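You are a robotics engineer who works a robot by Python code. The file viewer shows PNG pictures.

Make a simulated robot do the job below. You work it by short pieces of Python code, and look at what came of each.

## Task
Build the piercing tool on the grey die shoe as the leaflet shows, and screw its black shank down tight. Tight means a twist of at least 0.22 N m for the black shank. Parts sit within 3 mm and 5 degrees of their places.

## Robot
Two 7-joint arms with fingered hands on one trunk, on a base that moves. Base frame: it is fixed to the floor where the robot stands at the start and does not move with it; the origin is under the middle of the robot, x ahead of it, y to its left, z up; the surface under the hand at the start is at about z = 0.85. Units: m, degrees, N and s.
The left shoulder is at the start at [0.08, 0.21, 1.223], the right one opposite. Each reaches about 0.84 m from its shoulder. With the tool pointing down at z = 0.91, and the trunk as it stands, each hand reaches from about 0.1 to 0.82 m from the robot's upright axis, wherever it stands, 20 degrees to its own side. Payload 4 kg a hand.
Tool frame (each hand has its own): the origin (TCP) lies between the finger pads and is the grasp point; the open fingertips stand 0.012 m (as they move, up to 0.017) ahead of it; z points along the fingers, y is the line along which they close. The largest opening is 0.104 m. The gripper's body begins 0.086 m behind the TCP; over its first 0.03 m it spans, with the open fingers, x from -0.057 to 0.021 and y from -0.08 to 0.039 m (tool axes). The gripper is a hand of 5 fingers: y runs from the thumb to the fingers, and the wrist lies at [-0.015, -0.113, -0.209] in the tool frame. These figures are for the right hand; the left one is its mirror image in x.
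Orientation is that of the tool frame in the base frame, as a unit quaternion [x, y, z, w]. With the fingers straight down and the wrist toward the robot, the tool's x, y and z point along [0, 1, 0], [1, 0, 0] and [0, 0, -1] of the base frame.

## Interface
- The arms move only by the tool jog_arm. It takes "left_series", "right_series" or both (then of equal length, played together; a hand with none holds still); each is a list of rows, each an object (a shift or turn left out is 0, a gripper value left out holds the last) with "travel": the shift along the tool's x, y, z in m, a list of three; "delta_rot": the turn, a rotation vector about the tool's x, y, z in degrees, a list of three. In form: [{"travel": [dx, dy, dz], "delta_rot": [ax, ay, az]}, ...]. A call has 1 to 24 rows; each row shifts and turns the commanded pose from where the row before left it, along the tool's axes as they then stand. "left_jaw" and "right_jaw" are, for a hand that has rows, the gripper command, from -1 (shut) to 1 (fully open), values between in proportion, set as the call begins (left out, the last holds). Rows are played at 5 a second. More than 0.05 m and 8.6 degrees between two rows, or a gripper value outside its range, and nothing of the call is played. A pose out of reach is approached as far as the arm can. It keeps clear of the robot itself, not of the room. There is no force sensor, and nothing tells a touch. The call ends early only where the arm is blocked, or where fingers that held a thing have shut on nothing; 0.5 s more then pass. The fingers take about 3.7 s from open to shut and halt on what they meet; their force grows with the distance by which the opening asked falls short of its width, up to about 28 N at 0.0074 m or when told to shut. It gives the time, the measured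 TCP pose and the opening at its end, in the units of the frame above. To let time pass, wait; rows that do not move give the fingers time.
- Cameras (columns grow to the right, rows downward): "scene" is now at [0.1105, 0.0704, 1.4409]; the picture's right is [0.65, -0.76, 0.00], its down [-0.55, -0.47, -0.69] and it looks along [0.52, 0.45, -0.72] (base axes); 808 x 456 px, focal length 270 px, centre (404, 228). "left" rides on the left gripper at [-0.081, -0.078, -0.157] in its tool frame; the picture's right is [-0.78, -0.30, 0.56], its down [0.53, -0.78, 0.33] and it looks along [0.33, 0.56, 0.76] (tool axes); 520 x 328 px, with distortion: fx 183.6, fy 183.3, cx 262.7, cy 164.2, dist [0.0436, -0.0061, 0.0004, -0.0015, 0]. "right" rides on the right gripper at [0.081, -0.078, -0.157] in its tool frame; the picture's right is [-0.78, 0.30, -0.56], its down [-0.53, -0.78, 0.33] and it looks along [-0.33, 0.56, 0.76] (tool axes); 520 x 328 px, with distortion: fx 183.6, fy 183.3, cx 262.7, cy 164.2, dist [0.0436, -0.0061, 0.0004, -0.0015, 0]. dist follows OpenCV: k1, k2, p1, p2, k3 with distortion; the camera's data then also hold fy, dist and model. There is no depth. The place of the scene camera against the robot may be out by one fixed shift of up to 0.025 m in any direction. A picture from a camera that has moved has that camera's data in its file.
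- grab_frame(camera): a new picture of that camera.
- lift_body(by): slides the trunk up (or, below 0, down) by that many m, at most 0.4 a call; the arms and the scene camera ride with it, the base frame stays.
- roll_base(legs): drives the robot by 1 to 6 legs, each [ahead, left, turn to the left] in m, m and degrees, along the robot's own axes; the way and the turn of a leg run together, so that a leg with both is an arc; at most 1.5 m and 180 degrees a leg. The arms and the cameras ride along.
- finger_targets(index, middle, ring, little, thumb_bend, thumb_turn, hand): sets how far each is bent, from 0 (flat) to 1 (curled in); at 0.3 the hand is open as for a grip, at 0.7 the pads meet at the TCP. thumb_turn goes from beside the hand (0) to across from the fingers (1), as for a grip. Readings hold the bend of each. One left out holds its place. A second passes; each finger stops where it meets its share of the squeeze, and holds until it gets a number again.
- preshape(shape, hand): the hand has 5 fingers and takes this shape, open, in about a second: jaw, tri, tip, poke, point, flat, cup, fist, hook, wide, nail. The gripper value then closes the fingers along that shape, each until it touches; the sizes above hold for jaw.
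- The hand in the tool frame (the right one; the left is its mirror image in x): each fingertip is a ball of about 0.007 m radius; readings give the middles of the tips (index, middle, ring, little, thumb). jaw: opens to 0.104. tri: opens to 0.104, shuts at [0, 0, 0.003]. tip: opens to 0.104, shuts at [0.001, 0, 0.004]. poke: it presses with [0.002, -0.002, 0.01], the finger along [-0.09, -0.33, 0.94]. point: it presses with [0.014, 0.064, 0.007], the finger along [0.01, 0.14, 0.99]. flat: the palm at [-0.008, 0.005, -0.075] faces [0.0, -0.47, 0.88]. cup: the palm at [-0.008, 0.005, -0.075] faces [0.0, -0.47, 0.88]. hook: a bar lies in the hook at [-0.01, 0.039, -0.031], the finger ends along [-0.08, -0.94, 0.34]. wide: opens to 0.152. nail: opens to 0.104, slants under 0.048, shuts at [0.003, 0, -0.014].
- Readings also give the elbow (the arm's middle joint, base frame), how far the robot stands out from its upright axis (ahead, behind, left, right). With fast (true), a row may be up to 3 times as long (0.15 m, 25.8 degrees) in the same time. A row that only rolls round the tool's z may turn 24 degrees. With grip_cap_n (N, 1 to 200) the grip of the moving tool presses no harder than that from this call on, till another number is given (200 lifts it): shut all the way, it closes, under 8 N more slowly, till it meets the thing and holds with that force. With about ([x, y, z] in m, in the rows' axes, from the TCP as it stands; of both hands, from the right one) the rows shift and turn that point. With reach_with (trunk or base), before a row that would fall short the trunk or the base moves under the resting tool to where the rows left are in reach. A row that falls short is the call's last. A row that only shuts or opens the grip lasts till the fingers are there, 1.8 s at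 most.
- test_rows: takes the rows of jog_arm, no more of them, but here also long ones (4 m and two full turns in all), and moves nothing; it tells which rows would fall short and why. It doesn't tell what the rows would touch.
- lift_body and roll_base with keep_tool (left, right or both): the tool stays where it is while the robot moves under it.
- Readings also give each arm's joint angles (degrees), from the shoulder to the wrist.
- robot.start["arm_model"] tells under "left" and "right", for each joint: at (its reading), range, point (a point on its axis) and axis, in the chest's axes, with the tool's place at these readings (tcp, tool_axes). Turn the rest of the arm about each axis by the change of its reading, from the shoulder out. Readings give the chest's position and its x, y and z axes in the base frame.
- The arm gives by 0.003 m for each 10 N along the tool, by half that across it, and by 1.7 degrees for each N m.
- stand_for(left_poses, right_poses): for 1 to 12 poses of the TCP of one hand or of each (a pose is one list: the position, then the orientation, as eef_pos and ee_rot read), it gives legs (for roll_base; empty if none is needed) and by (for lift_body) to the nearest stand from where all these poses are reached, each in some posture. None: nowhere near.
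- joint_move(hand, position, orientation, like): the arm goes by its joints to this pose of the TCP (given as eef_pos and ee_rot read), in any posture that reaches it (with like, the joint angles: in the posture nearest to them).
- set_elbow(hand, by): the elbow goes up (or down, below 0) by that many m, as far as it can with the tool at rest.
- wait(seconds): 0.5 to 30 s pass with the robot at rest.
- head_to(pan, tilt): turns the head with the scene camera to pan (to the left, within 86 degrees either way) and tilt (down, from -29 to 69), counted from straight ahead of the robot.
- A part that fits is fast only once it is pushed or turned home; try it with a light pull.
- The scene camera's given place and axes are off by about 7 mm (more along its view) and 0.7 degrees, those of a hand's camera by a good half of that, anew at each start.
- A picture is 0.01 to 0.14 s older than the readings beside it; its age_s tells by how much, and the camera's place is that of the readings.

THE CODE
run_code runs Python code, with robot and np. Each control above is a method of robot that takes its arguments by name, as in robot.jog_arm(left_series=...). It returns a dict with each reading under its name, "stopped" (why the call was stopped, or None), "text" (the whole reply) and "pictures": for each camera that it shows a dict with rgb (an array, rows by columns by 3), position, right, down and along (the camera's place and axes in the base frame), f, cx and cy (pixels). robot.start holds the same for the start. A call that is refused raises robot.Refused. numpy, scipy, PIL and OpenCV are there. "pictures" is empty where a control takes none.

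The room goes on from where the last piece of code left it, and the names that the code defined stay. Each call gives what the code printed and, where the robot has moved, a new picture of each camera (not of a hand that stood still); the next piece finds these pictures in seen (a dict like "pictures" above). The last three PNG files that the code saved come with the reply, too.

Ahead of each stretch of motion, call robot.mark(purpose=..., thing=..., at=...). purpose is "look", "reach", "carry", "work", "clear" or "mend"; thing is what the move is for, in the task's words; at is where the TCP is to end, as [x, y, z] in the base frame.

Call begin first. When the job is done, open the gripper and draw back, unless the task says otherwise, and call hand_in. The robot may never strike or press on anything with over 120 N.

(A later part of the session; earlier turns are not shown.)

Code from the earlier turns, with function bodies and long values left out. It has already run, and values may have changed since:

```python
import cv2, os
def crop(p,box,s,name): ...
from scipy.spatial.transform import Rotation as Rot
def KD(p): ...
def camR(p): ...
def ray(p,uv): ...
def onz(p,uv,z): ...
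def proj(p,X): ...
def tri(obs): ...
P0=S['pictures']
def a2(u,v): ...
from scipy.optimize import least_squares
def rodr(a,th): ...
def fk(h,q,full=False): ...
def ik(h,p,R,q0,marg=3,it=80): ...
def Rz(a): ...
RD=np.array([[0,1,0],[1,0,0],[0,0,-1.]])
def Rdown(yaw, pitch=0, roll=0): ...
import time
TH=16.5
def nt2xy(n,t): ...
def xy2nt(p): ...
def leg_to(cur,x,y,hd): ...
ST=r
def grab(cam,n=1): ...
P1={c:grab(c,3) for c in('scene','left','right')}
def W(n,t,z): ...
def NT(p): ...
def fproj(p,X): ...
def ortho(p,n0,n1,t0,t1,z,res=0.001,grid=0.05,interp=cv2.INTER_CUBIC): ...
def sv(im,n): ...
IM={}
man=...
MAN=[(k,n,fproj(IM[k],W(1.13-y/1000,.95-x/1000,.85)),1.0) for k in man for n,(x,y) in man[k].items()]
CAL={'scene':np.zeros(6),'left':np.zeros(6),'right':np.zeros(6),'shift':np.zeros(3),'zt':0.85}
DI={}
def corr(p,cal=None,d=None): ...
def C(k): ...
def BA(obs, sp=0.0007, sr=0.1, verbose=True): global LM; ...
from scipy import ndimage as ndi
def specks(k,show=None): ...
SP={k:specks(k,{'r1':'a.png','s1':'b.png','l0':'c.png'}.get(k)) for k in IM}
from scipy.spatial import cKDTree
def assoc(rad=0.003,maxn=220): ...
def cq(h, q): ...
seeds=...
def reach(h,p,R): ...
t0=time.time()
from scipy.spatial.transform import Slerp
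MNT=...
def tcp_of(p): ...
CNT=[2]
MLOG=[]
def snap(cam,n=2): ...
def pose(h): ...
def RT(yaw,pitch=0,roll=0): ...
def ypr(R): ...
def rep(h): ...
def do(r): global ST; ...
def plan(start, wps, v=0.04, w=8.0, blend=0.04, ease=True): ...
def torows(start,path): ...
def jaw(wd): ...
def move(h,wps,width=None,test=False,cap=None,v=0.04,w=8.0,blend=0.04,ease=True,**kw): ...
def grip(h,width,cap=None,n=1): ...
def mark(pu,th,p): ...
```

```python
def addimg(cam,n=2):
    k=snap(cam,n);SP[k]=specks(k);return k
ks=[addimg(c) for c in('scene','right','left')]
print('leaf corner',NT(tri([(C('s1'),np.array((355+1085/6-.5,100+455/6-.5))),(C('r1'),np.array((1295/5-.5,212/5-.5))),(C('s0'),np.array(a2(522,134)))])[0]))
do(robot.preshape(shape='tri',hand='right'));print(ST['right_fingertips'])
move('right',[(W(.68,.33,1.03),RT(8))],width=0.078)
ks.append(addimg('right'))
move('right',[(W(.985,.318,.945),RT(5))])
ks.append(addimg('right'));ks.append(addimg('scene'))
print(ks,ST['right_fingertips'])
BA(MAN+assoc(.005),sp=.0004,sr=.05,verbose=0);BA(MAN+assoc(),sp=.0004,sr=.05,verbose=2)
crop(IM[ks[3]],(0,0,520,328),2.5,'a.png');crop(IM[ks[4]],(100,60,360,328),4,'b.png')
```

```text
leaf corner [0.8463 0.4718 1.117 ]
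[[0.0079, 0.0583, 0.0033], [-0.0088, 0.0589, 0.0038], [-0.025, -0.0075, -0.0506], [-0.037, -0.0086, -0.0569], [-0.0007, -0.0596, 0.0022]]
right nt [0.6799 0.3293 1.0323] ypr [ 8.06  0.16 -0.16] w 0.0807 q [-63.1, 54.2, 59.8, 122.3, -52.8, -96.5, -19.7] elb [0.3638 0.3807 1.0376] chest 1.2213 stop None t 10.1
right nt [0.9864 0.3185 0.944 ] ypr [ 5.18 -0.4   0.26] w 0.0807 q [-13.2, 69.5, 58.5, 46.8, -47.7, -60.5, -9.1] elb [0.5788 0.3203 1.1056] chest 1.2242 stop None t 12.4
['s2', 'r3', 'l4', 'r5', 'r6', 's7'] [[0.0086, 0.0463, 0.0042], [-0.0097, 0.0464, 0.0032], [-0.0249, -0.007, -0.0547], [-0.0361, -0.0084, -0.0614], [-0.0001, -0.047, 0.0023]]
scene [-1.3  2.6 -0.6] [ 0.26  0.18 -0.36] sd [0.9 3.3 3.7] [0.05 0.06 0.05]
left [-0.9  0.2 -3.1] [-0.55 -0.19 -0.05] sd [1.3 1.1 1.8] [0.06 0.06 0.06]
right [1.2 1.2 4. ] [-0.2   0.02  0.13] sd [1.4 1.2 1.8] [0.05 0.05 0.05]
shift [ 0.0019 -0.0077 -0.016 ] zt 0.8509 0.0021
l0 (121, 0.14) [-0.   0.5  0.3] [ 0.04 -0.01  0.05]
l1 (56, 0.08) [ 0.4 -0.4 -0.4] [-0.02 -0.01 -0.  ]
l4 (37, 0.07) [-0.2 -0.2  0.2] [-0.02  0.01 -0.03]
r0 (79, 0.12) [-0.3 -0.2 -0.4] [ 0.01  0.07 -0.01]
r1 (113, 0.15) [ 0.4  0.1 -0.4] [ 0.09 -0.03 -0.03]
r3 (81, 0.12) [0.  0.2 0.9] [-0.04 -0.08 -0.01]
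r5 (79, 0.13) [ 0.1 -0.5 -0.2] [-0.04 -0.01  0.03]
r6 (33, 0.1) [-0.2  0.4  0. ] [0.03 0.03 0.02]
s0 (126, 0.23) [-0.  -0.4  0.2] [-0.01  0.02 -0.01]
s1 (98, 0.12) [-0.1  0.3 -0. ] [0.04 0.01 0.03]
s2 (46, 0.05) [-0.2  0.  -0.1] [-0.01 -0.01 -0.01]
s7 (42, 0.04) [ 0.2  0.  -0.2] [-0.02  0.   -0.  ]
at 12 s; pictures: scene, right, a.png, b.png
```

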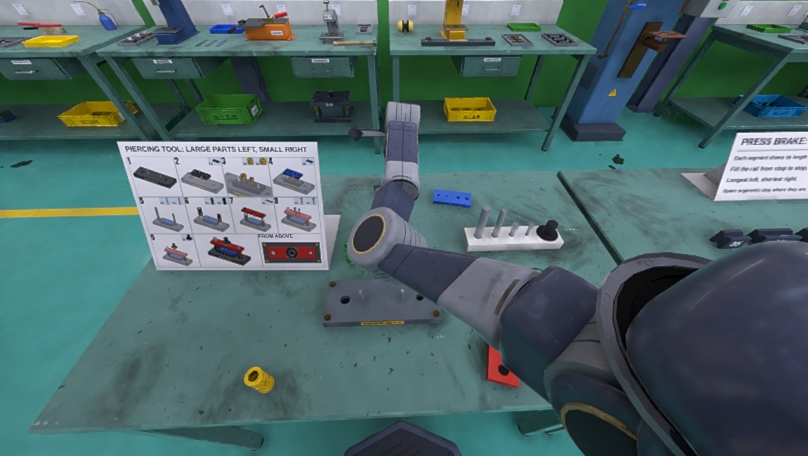

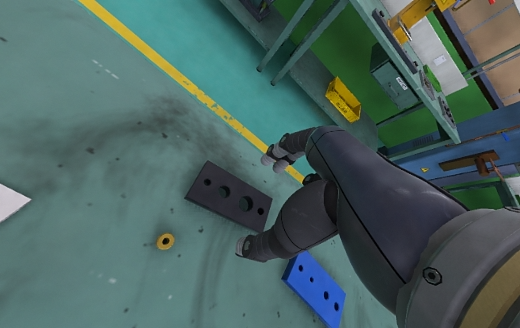

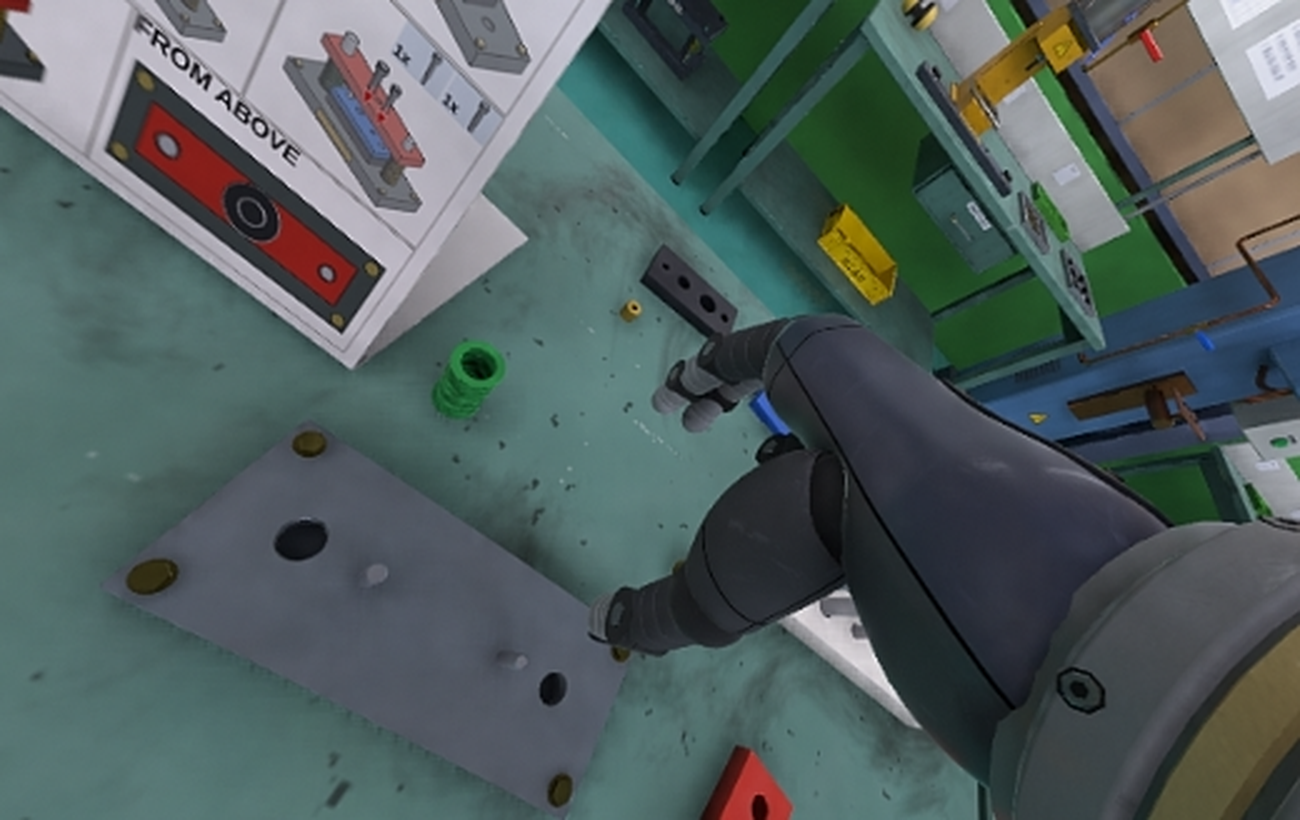

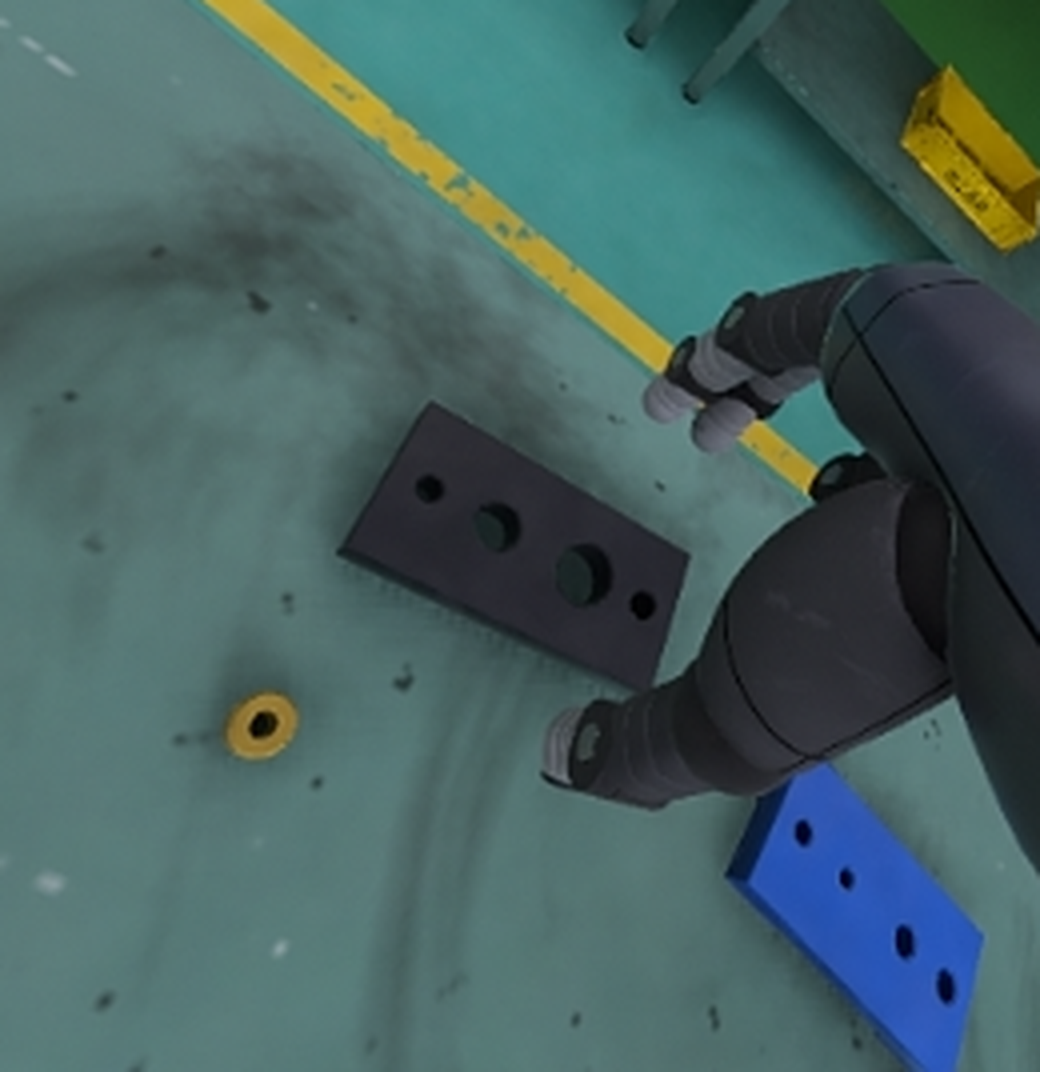

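```python
def circ(c,r,n=28,R=None,a0=0,a1=360):
    a=np.radians(np.linspace(a0,a1,n,endpoint=False));R=np.eye(3) if R is None else R
    return c+r*np.stack([np.cos(a),np.sin(a),0*a],1)@R.T, np.stack([-np.sin(a),np.cos(a),0*a],1)@R.T
def seg(a,b,n=16,m=.1):
    f=np.linspace(m,1-m,n)[:,None];a=np.array(a,float);b=np.array(b,float);d=(b-a)/np.linalg.norm(b-a)
    return a+(b-a)*f,np.tile(d,(n,1))
def sides(p,a,b,r,n=12,which=(1,-1)):
    a=np.array(a,float);b=np.array(b,float);ax=(b-a)/np.linalg.norm(b-a);v=p['position']-a;v=v-ax*(v@ax);D=np.linalg.norm(v);v/=D;s=np.cross(ax,v);c=min(r/D,.99)
    return cat([seg(a+r*(c*v+k*np.sqrt(1-c*c)*s),b+r*(c*v+k*np.sqrt(1-c*c)*s),n,0) for k in which])
def cat(L): return np.vstack([l[0] for l in L]),np.vstack([l[1] for l in L])
def edges(p,X,T,rng,chan=None):
    uv=fproj(p,X);d=fproj(p,X+T*1e-4)-uv;d/=np.linalg.norm(d,axis=1)[:,None]+1e-12;nr=np.stack([d[:,1],-d[:,0]],1)
    s=np.arange(-rng-.6,rng+.61,.1);img=p['rgb'].astype(np.float32)
    if chan is not None: img=chan(img).astype(np.float32)
    pr=0
    for o in(-.5,0,.5):
        G=(uv[:,None]+nr[:,None]*s[None,:,None]+d[:,None]*o).astype(np.float32)
        pr=pr+cv2.remap(img,G[...,0],G[...,1],cv2.INTER_CUBIC,borderMode=cv2.BORDER_REPLICATE)/3
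    if pr.ndim==2: pr=pr[...,None]
    g=np.linalg.norm(ndi.gaussian_filter1d(pr,3.5,axis=1,order=1,mode='nearest'),axis=2)*10
    gg=g[:,6:-6];i=gg.argmax(1);st=gg.max(1);H,Wd=img.shape[:2]
    ok=(i>0)&(i<gg.shape[1]-1)&(uv[:,0]>2)&(uv[:,0]<Wd-3)&(uv[:,1]>2)&(uv[:,1]<H-3)
    return uv+nr*s[6:-6][i][:,None],nr,st*ok
def fit(fn,x0,keys,sig,rngs=(2.5,1.5,1.2,1.2),thr=5,chan=None,show=None,sc=8,gain=1.0,pad=14):
    x=np.array(x0,float);x0=x.copy();sig=np.array(sig,float);fr=sig>0;ps=[C(k) if isinstance(k,str) else k for k in keys]
    for rg in rngs:
        E=[edges(p,*fn(x,p),rg,chan) for p in ps]
        def rs(y,split=False):
            z=x.copy();z[fr]=x0[fr]+y*sig[fr]
            L=[(((fproj(p,fn(z,p)[0])-e[0])*e[1]).sum(1)/.3)[e[2]>thr] for p,e in zip(ps,E)]
            return L if split else np.r_[np.concatenate(L),y]
        so=least_squares(rs,(x-x0)[fr]/sig[fr],loss='cauchy',diff_step=None);x[fr]=x0[fr]+so.x*sig[fr]
    info=[(len(a),round(float(np.median(np.abs(a))*.3),2) if len(a) else None) for a in rs(so.x,True)]
    if show: overlay(ps,lambda p:fn(x,p)[0],show,sc,gain,pad)
    return x,info
def overlay(ps,f,name,sc=8,gain=1.0,pad=14):
    tiles=[]
    for p in ps:
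        p=C(p) if isinstance(p,str) else p
        uv=fproj(p,f(p));H,Wd=p['rgb'].shape[:2]
        x0,y0=np.maximum(0,np.floor(uv.min(0))-pad).astype(int);x1,y1=np.minimum([Wd,H],np.ceil(uv.max(0))+pad).astype(int)
        if x1<=x0 or y1<=y0: continue
        im=cv2.resize((255*(p['rgb'][y0:y1,x0:x1]/255.)**(1/gain)).astype(np.uint8),None,fx=sc,fy=sc,interpolation=cv2.INTER_CUBIC)
        for u,v in uv: cv2.circle(im,(int(round((u-x0+.5)*sc-.5)),int(round((v-y0+.5)*sc-.5))),1,(255,0,255),-1)
        tiles.append(im)
    sv(tile(tiles),name)
def tile(tiles,Wm=1500):
    rows=[[]]
    for t in tiles:
        if rows[-1] and sum(a.shape[1]+4 for a in rows[-1])+t.shape[1]>Wm: rows.append([])
        rows[-1].append(t)
    R=[np.hstack([np.pad(a,((0,max(b.shape[0] for b in r)-a.shape[0]+4),(0,4),(0,0))) for a in r]) for r in rows]
    w=max(a.shape[1] for a in R);return np.vstack([np.pad(a,((0,0),(0,w-a.shape[1]),(0,0))) for a in R])
def frame(x): # n,t,z,yaw,tilt about n, tilt about t -> origin and axes (x across, y along, z up)
    return W(*x[:3]),Rz(TH)@Rot.from_rotvec([x[4],x[5],0],degrees=True).as_matrix()@Rz(x[3])
def plate(x,p):
    o,R=frame(x);L,Wd,d,rd,e,r1,r2=x[6:13];f=lambda a,b:o+R@[a,b,0]
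    cs=[f(-Wd/2,-L/2),f(-Wd/2,L/2),f(Wd/2,L/2),f(Wd/2,-L/2)]
    return cat([circ(f(0,d),rd,16,R),circ(f(0,-d),rd,16,R),circ(f(0,e),r1,24,R),circ(f(0,-e),r2,24,R)]+[seg(cs[i],cs[(i+1)%4],[20,10][i%2]) for i in range(4)])
xb,inf=fit(plate,[1.0034,.3196,.866,185,0,0,.116,.05,.044,.0045,.018,.0105,.0085],['r6','r5','r1'],[.005,.005,.005,3,0,0]+[.003]*7,rngs=(3,2,1.5,1.2,1.2),show='a.png',gain=1.8)
print(xb,inf)
xu,inf=fit(plate,[.963,.133,.866,167.5,0,0,.116,.05,.044,.0045,.018,.005,.0035],['r6','s1','s2','l0'],[.005,.005,.005,3,0,0]+[.003]*7,rngs=(3,2,1.5,1.2,1.2),show='b.png')
print(xu,inf)
T=[]
for k in ['r5','r1','r3','l0','s2','s0']:
    im=ortho(C(k),.58,.68,.23,.46,.876,.00033,0.02);T.append(np.clip((im.astype(float)-50)*2.2,0,255).astype(np.uint8))
sv(tile(T),'c.png')
```

```text
[  1.0037   0.3192   0.8669 185.9492   0.       0.       0.1169   0.0556   0.0439   0.0046   0.0178   0.0111   0.008 ] [(135, 0.19), (139, 0.1), (140, 0.1)]
[  0.9636   0.1317   0.864  167.9176   0.       0.       0.1159   0.0561   0.0441   0.0043   0.0181   0.0049   0.0033] [(137, 0.19), (139, 0.12), (62, 0.65), (135, 0.1)]
at 12 s; pictures: a.png, b.png, c.png
```

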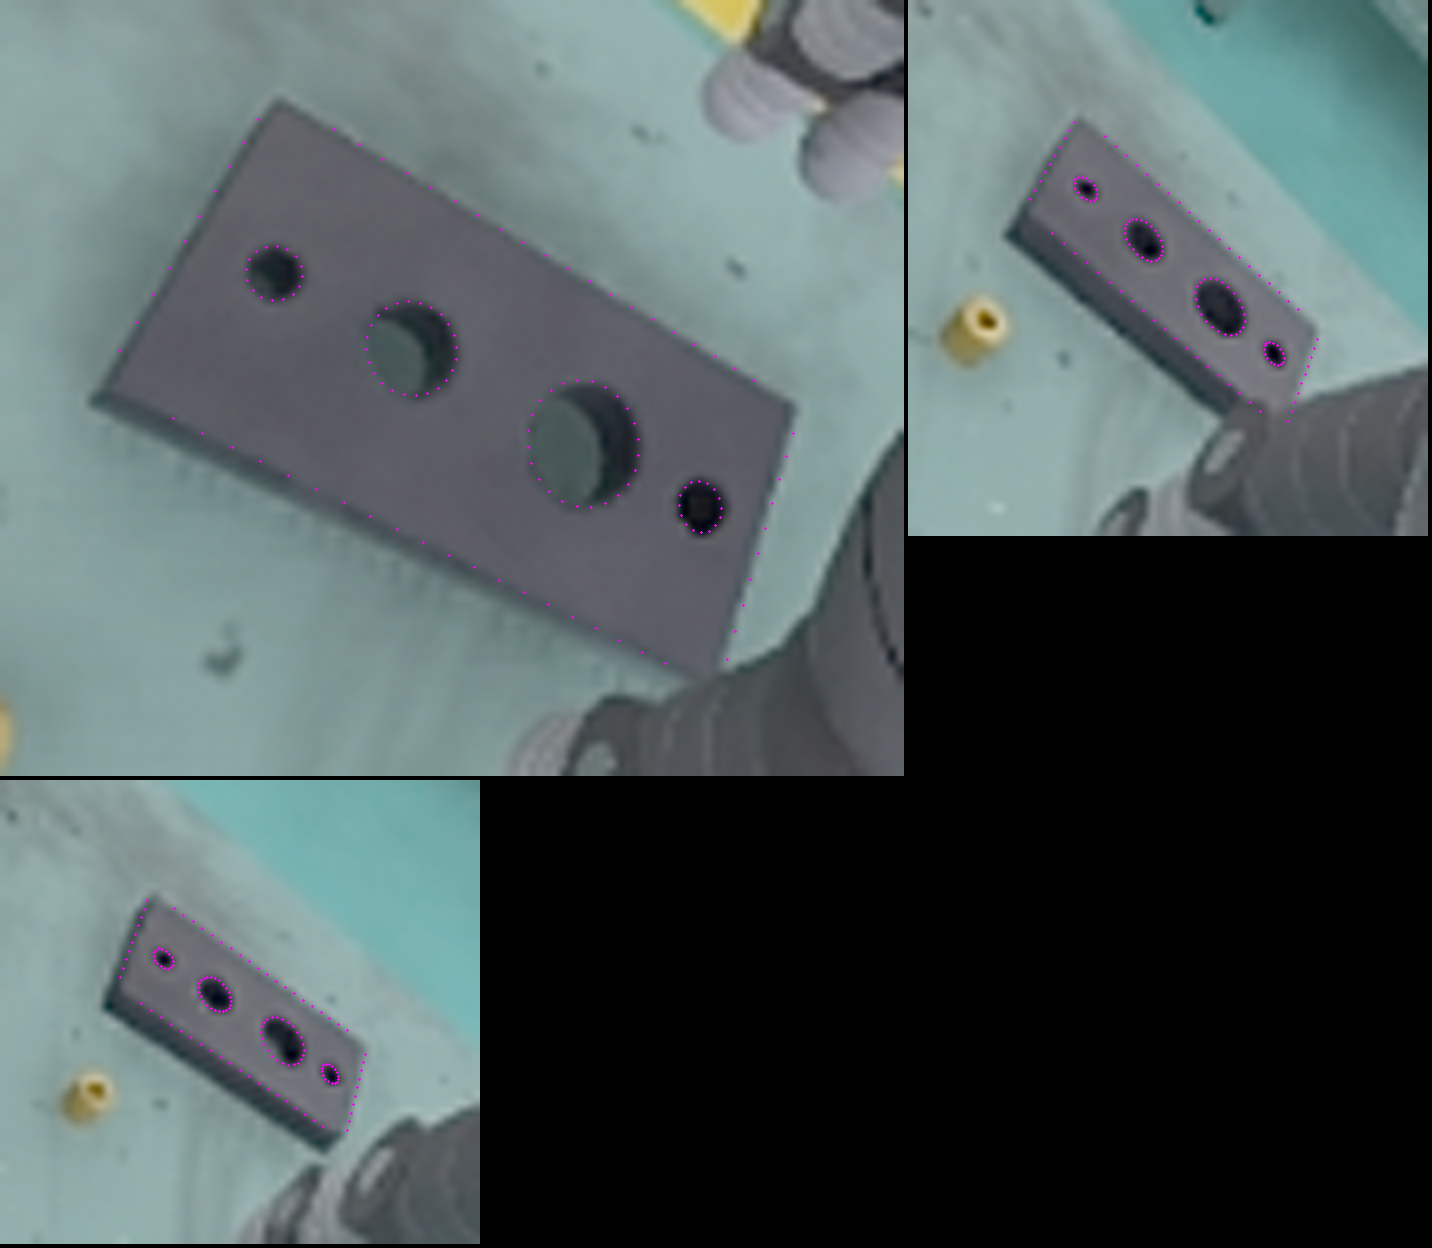

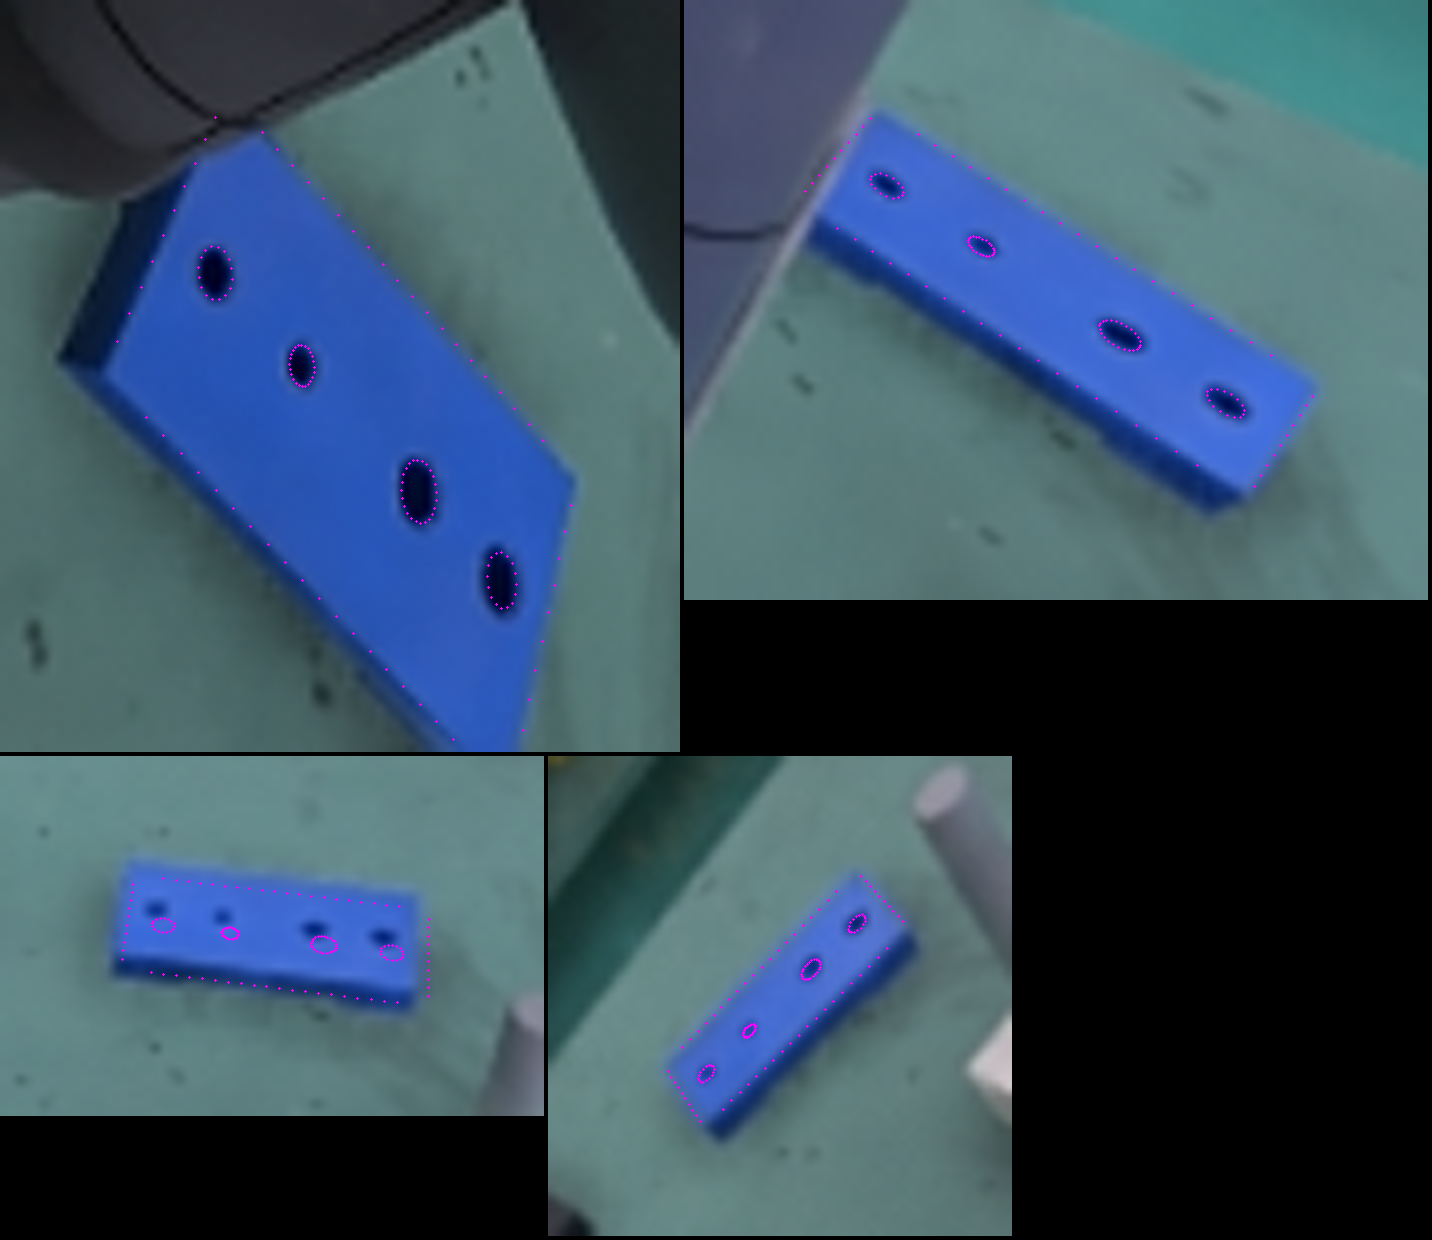

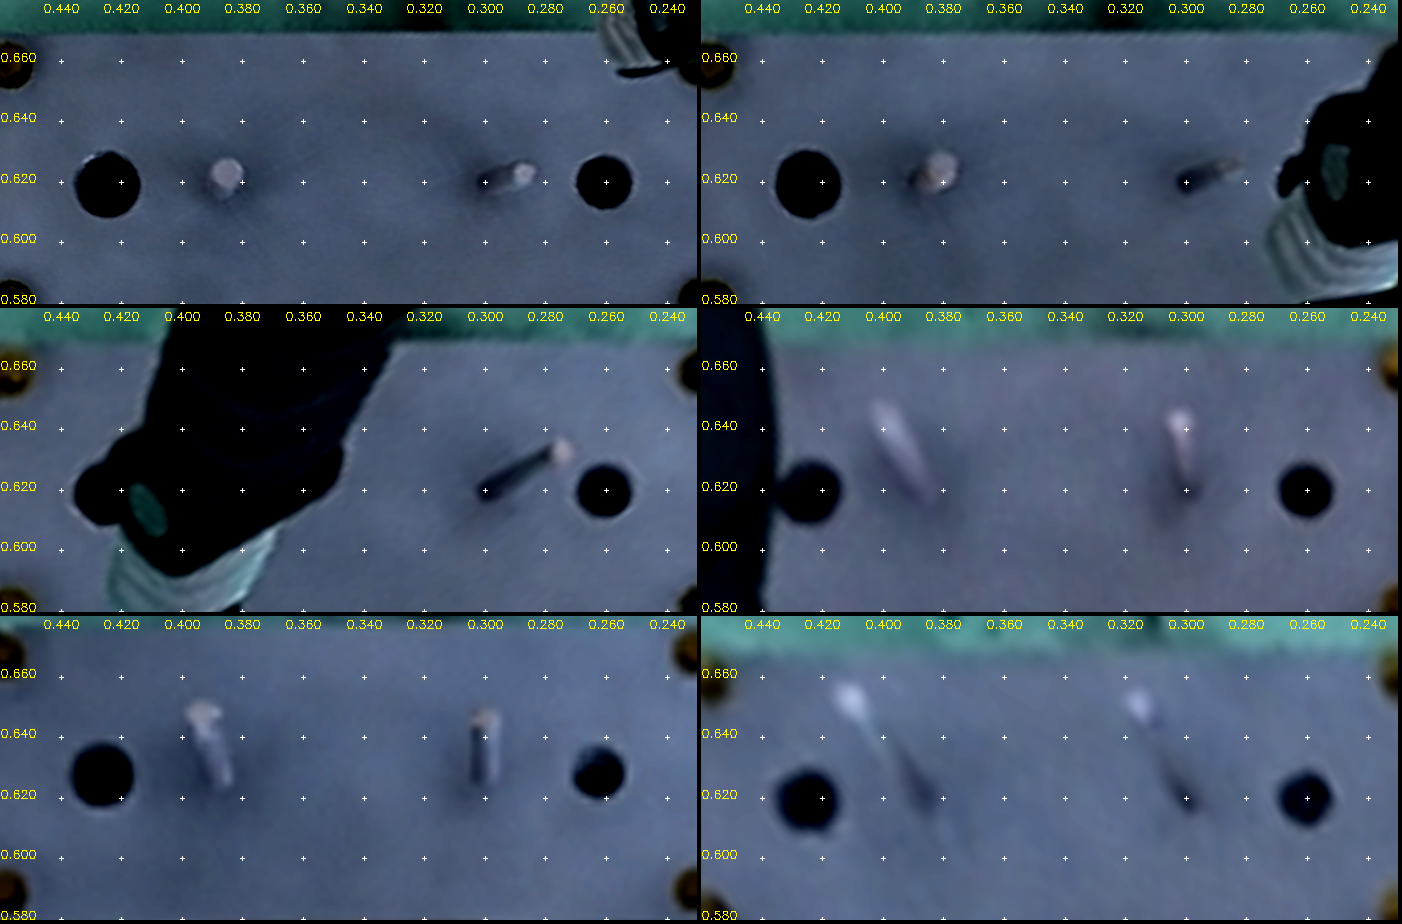

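```python
import inspect
p=C('s2')
for n,(x,y) in dict(holeL=(102,775-616),holeR=(598,773-616)).items():
    uv=fproj(p,W(.68-y*.00033,.46-x*.00033,.876));MAN+= [('s2',n,uv,1.),('s7',n,uv,1.)]
def coarse(k,ref,rad=.02):
    # shift image k onto the reference specks
    p=C(k);A=np.array([onz(p,uv,CAL['zt']) for uv,s in SP[k] if s>.035])
    D=(ref[None]-A[:,None]).reshape(-1,3);D=D[np.linalg.norm(D,axis=1)<rad]
    T=cKDTree(D);c=[len(a) for a in T.query_ball_point(D,.002)];i=int(np.argmax(c));d=D[T.query_ball_point(D[i],.002)].mean(0)
    DI[k]=DI.get(k,np.zeros(6))+np.r_[d,0,0,0];return d,c[i]
ref=np.array([onz(C(k),uv,CAL['zt']) for k in('r1','l0','r5') for uv,s in SP[k] if s>.035])
print(coarse('s2',ref),coarse('s7',ref))
_BA=BA
def BA(obs,sp=0.0004,sr=0.05,verbose=1,its=6):
    global LM
    keys=sorted({o[0] for o in obs});names=sorted({o[1] for o in obs})
    ni={n:i for i,n in enumerate(names)};X0=np.zeros((len(names),3));pl=np.array([n[0]=='#' for n in names])
    Cs={k:C(k) for k in keys};by={}
    for o in obs: by.setdefault(o[1],[]).append((Cs[o[0]],o[2]))
    for n in names:
        X0[ni[n]]=np.mean([onz(p,uv,CAL['zt']) for p,uv in by[n]],0) if n[0]=='#' else tri(by[n])[0]
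    G={k:(np.array([ni[o[1]] for o in obs if o[0]==k]),np.array([o[2] for o in obs if o[0]==k]),np.array([o[3] for o in obs if o[0]==k])) for k in keys}
    off={'scene':0,'left':6,'right':12};nc=22+6*len(keys)
    x=np.r_[CAL['scene'],CAL['left'],CAL['right'],CAL['shift'],CAL['zt'],np.concatenate([DI.get(k,np.zeros(6)) for k in keys])];X=X0
    a=np.radians;I=np.eye(nc)
    sig=np.r_[[.014,.014,.014,a(.45),a(.45),a(.45)],[.0025,.0025,.004,a(.3),a(.3),a(.3)]*2,[.012]*3,ZT[1],([sp]*3+[a(sr)]*3)*len(keys)];mu=np.zeros(nc);mu[21]=ZT[0]
    def res(k,j,x,X):
        cal={'scene':x[:6],'left':x[6:12],'right':x[12:18],'shift':x[18:21]};idx,uv,s=G[k]
        Y=X[idx].copy();Y[pl[idx],2]=x[21]
        return (fproj(corr(IM[k],cal,x[22+6*j:28+6*j]),Y)-uv)/s[:,None]
    N=nc+3*len(names)
    for it in range(its):
        H=np.zeros((N,N));g=np.zeros(N);rms={}
        for j,k in enumerate(keys):
            r0=res(k,j,x,X);idx=G[k][0];w=1/(1+(r0**2).sum(1)/4);rms[k]=(len(idx),round(float(np.median(np.linalg.norm(r0,axis=1)*G[k][2])),2))
            o=off[IM[k]['cam']];cols=list(range(o,o+6))+[18,19,20,21]+list(range(22+6*j,28+6*j))
            Jc=np.stack([(res(k,j,x+1e-6*I[c],X)-r0)/1e-6 for c in cols],-1)
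            Jx=np.stack([(res(k,j,x,X+1e-6*np.eye(3)[c])-r0)/1e-6 for c in range(3)],-1)
            for m,i in enumerate(idx):
                cc=cols+[nc+3*i,nc+3*i+1,nc+3*i+2];J=np.hstack([Jc[m],Jx[m]])
                H[np.ix_(cc,cc)]+=w[m]*J.T@J;g[cc]+=w[m]*J.T@r0[m]
        H[np.arange(nc),np.arange(nc)]+=1/sig**2;g[:nc]+=(x-mu)/sig**2;H[np.arange(nc,N),np.arange(nc,N)]+=1
        dx=-np.linalg.solve(H,g);x=x+dx[:nc];X=X+dx[nc:].reshape(-1,3)
    X[pl,2]=x[21]
    CAL.update(scene=x[:6],left=x[6:12],right=x[12:18],shift=x[18:21],zt=x[21])
    for j,k in enumerate(keys): DI[k]=x[22+6*j:28+6*j]
    LM={n:X[ni[n]] for n in names}
    sd=np.sqrt(np.diag(np.linalg.inv(H))[:22])
    if verbose:
        for c,o in off.items(): print(c,np.round(x[o:o+3]*1e3,1),np.round(np.degrees(x[o+3:o+6]),2),'sd',np.round(sd[o:o+3]*1e3,1),np.round(np.degrees(sd[o+3:o+6]),2))
        print('shift',x[18:21],'zt',round(x[21],4),round(sd[21],4))
        for k in sorted(keys,key=lambda k:int(k[1:]))[-verbose:]: print(k,rms[k],np.round(DI[k][:3]*1e3,1),np.round(np.degrees(DI[k][3:]),2))
ZT=(.85,.003)
BA(MAN+assoc(.005),verbose=0);BA(MAN+assoc(),verbose=12)
def shoe(x,p):
    o,R=frame(x);L,Wd,d,r1,r2=x[6:11];f=lambda a,b:o+R@[a,b,0]
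    cs=[f(-Wd/2,-L/2),f(-Wd/2,L/2),f(Wd/2,L/2),f(Wd/2,-L/2)]
    return cat([circ(f(0,d),r1,36,R),circ(f(0,-d),r2,36,R)]+[seg(cs[i],cs[(i+1)%4],[12,5][i%2],.25) for i in range(4)])
xs,inf=fit(shoe,[.6195,.3425,.876,.4,0,0,.25,.1,.082,.0108,.009],['r5','r1','r3','r0','l0','s2'],[.005,.005,.005,3,0,0]+[.003]*5,show='a.png',sc=3,gain=1.5);print(xs,inf)
def plate(x,p):
    o,R=frame(x);L,Wd,d,rd1,rd2,e,r1,r2=x[6:14];f=lambda a,b:o+R@[a,b,0]
    cs=[f(-Wd/2,-L/2),f(-Wd/2,L/2),f(Wd/2,L/2),f(Wd/2,-L/2)]
    return cat([circ(f(0,d),rd1,20,R),circ(f(0,-d),rd2,20,R),circ(f(0,e),r1,24,R),circ(f(0,-e),r2,24,R)]+[seg(cs[i],cs[(i+1)%4],[16,8][i%2]) for i in range(4)])
xb,inf=fit(plate,[1.0037,.3192,.866,186,0,0,.116,.056,.044,.005,.004,.018,.011,.008],['r6','r5','r1'],[.005,.005,.005,3,0,0]+[.003]*8);print(xb,inf)
xu,inf=fit(plate,[.963,.132,.864,167.9,0,0,.116,.056,.044,.005,.004,.018,.005,.0035],['r6','s1','s2','l0'],[.005,.005,.005,3,0,0]+[.003]*8);print(xu,inf)
def disc(x,p): return circ(W(*x[:3]),x[3],24)
def ring(x,p): return cat([circ(W(*x[:3]),x[3],28),circ(W(*x[:3]),x[4],20)])
print(fit(disc,[.619,.3865,.909,.0045],['r5','r1','l0','s2'],[.002,.002,.005,.001],thr=2.5,show='b.png'))
print(fit(disc,[.62,.2985,.909,.0035],['r5','r3','l0','s2'],[.002,.002,.005,.001],thr=2.5,show='c.png'))
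c=NT(onz(C('r6'),(165.2,241),.8665));print(c)
xbs,inf=fit(ring,[*c,.0075,.003],['r6','r5','r1'],[.003]*3+[.001]*2);print(xbs,inf)
xbl,inf=fit(ring,[.74,.191,.8665,.0105,.005],['r0','l0','s1','r3','s2'],[.003]*3+[.001]*2);print(xbl,inf)
```

```text
(array([-0.0078, -0.0043,  0.    ]), 170) (array([-0.0077, -0.0041, -0.    ]), 118)
scene [7.1 9.7 4.3] [ 0.21  0.12 -0.33] sd [0.7 6.2 6.7] [0.04 0.05 0.05]
left [-0.7  0.4 -2.8] [-0.56 -0.19 -0.06] sd [1.3 1.1 1.6] [0.06 0.06 0.06]
right [0.8 1.3 4.2] [-0.2   0.03  0.12] sd [1.3 1.1 1.6] [0.05 0.04 0.05]
shift [-0.0016 -0.0002 -0.0073] zt 0.8505 0.0018
l0 (131, 0.15) [-0.   0.5  0.3] [ 0.04 -0.01  0.04]
r0 (101, 0.12) [-0.3 -0.2 -0.3] [ 0.01  0.07 -0.01]
s0 (131, 0.23) [ 0.  -0.3  0.1] [-0.04 -0.   -0.01]
l1 (57, 0.08) [ 0.4 -0.4 -0.5] [-0.02 -0.01  0.  ]
r1 (122, 0.15) [ 0.3  0.1 -0.3] [ 0.08 -0.03 -0.04]
s1 (102, 0.14) [-0.1  0.3 -0.2] [ 0.02 -0.01  0.02]
s2 (153, 0.13) [-0.1  0.   0.1] [ 0.01  0.01 -0.01]
r3 (83, 0.13) [0.  0.2 0.8] [-0.04 -0.08 -0.  ]
l4 (38, 0.09) [-0.2 -0.2  0.2] [-0.02  0.01 -0.03]
r5 (83, 0.14) [ 0.1 -0.4 -0.2] [-0.04 -0.    0.03]
r6 (38, 0.13) [-0.2  0.4  0. ] [0.03 0.03 0.02]
s7 (134, 0.08) [ 0.1 -0.  -0. ] [ 0.01 -0.   -0.  ]
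[0.6195 0.3428 0.8757 0.3216 0.     0.     0.2496 0.0995 0.082  0.0103 0.0086] [(106, 0.1), (94, 0.2), (92, 0.1), (43, 0.11), (99, 0.1), (102, 0.2)]
[  1.0037   0.3192   0.8666 185.977    0.       0.       0.117    0.0556   0.044    0.0049   0.0043   0.0178   0.0111   0.008 ] [(131, 0.11), (134, 0.09), (136, 0.1)]
[  0.9635   0.1319   0.8636 167.945    0.       0.       0.1159   0.0561   0.044    0.0047   0.004    0.018    0.0049   0.0032] [(133, 0.12), (135, 0.1), (129, 0.1), (130, 0.1)]
(array([0.6199, 0.3864, 0.9068, 0.0044]), [(24, 0.11), (22, 0.41), (24, 0.21), (24, 0.54)])
(array([0.6197, 0.2985, 0.9072, 0.0029]), [(24, 0.1), (24, 0.1), (24, 0.09), (21, 0.2)])
[0.9206 0.3628 0.8665]
[0.9207 0.3627 0.867  0.0076 0.0031] [(48, 0.12), (35, 0.17), (22, 0.1)]
[0.7403 0.1906 0.866  0.0107 0.0047] [(44, 0.14), (38, 0.18), (48, 0.16), (36, 0.11), (40, 0.18)]
at 12 s; pictures: a.png, b.png, c.png
```

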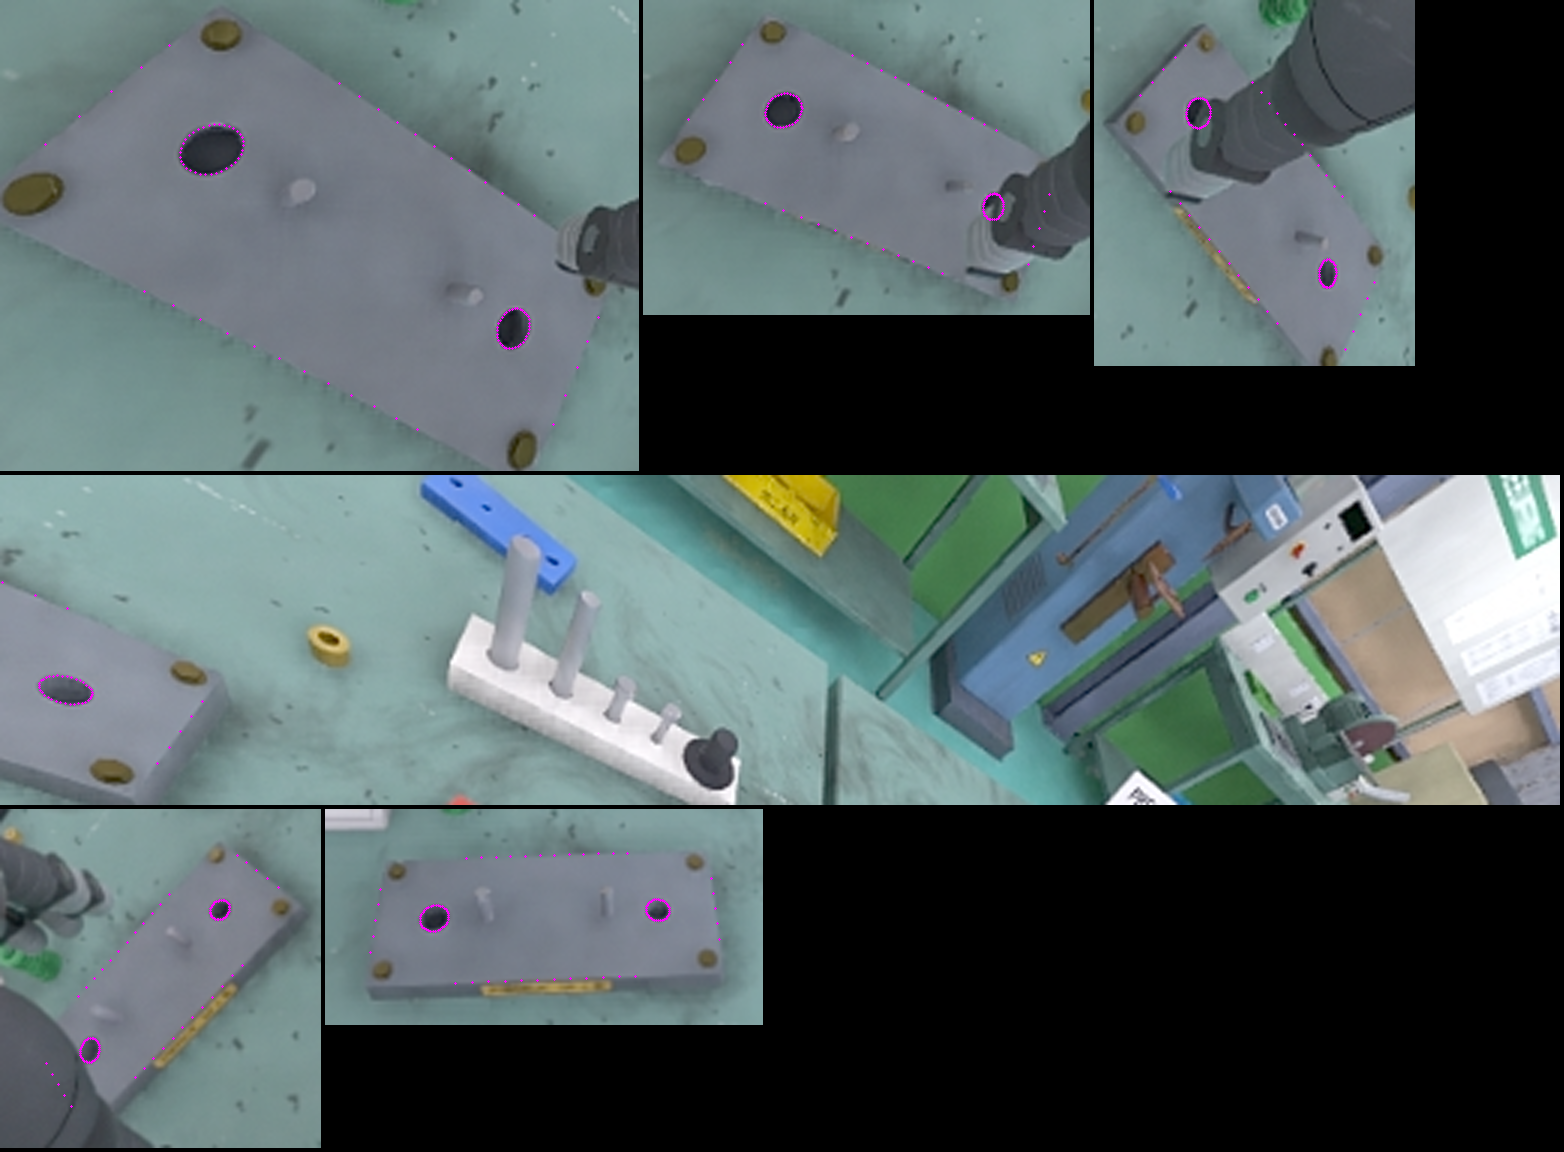

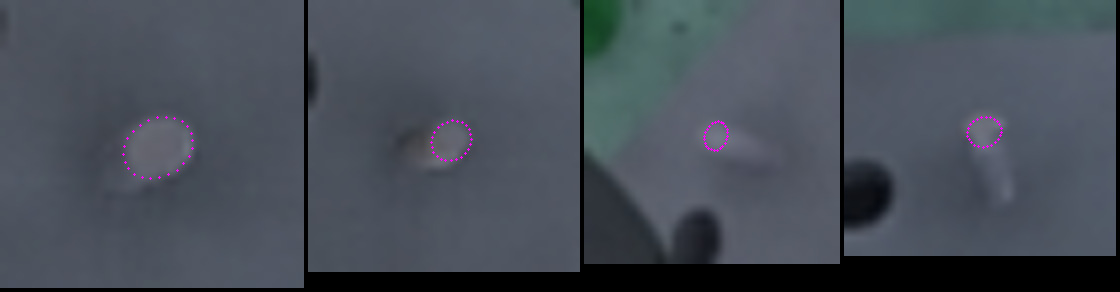

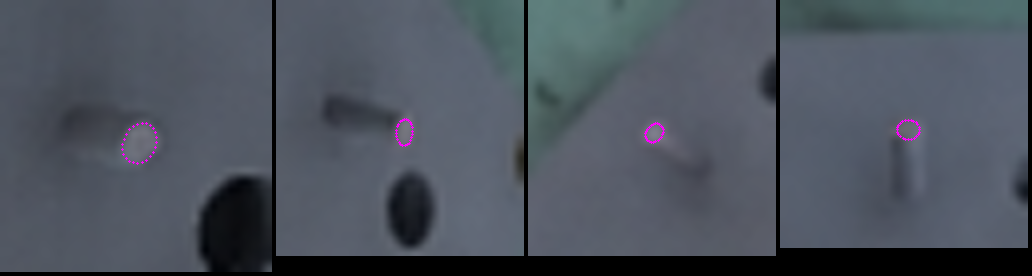

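```python
g=W(1.0037,.3192,.8638)
mark('reach','black die plate',g)
move('right',[(g+[0,0,.035],RT(6)),(g,RT(6))],v=.025)
k0=snap('right')
grip('right',0.0,n=2)
k1=snap('right')
mark('carry','black die plate',W(.6195,.3428,.889))
p,R=pose('right')
move('right',[(p+[0,0,.05],R)],v=.015)
k2=snap('right');print(ST['right_fingertips'])
sv(tile([cv2.resize(IM[k]['rgb'][110:300,150:380],None,fx=3,fy=3,interpolation=cv2.INTER_CUBIC) for k in(k0,k1,k2)]),'a.png')
```

```text
right nt [1.0091 0.3202 0.8713] ypr [5.9  1.98 0.03] w 0.0805 q [-6.7, 65.4, 56.8, 32.5, -46.8, -46.5, -4.5] elb [0.5867 0.2901 1.0891] chest 1.2239 stop None t 13.9
right nt [1.0059 0.3168 0.8632] ypr [ 5.64  0.26 -0.2 ] w 0.0112 q [-6.4, 65.3, 56.7, 31.8, -47.6, -47.4, -3.7] elb [0.5892 0.2884 1.0872] chest 1.223 stop None t 19.6
[[0.0084, 0.0374, 0.0046], [-0.0091, -0.001, 0.002], [-0.0252, -0.0077, -0.0592], [-0.0367, -0.0077, -0.0651], [0.0031, 0.0013, 0.0002]] [0.46, 0.72, 0.98, 0.98, 0.71, 1.0]
right nt [1.0036 0.3176 0.913 ] ypr [ 5.58  0.22 -0.22] w 0.0068 q [-9.1, 68.8, 58.1, 38.2, -48.4, -54.0, -6.8] elb [0.5886 0.3017 1.1047] chest 1.2233 stop None t 21.6
[[0.0086, 0.028, 0.0041], [-0.0091, -0.0003, 0.0033], [-0.0246, -0.0061, -0.0566], [-0.036, -0.0081, -0.0616], [0.0026, -0.0006, 0.0014]]
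at 22 s; pictures: scene, right, a.png
```

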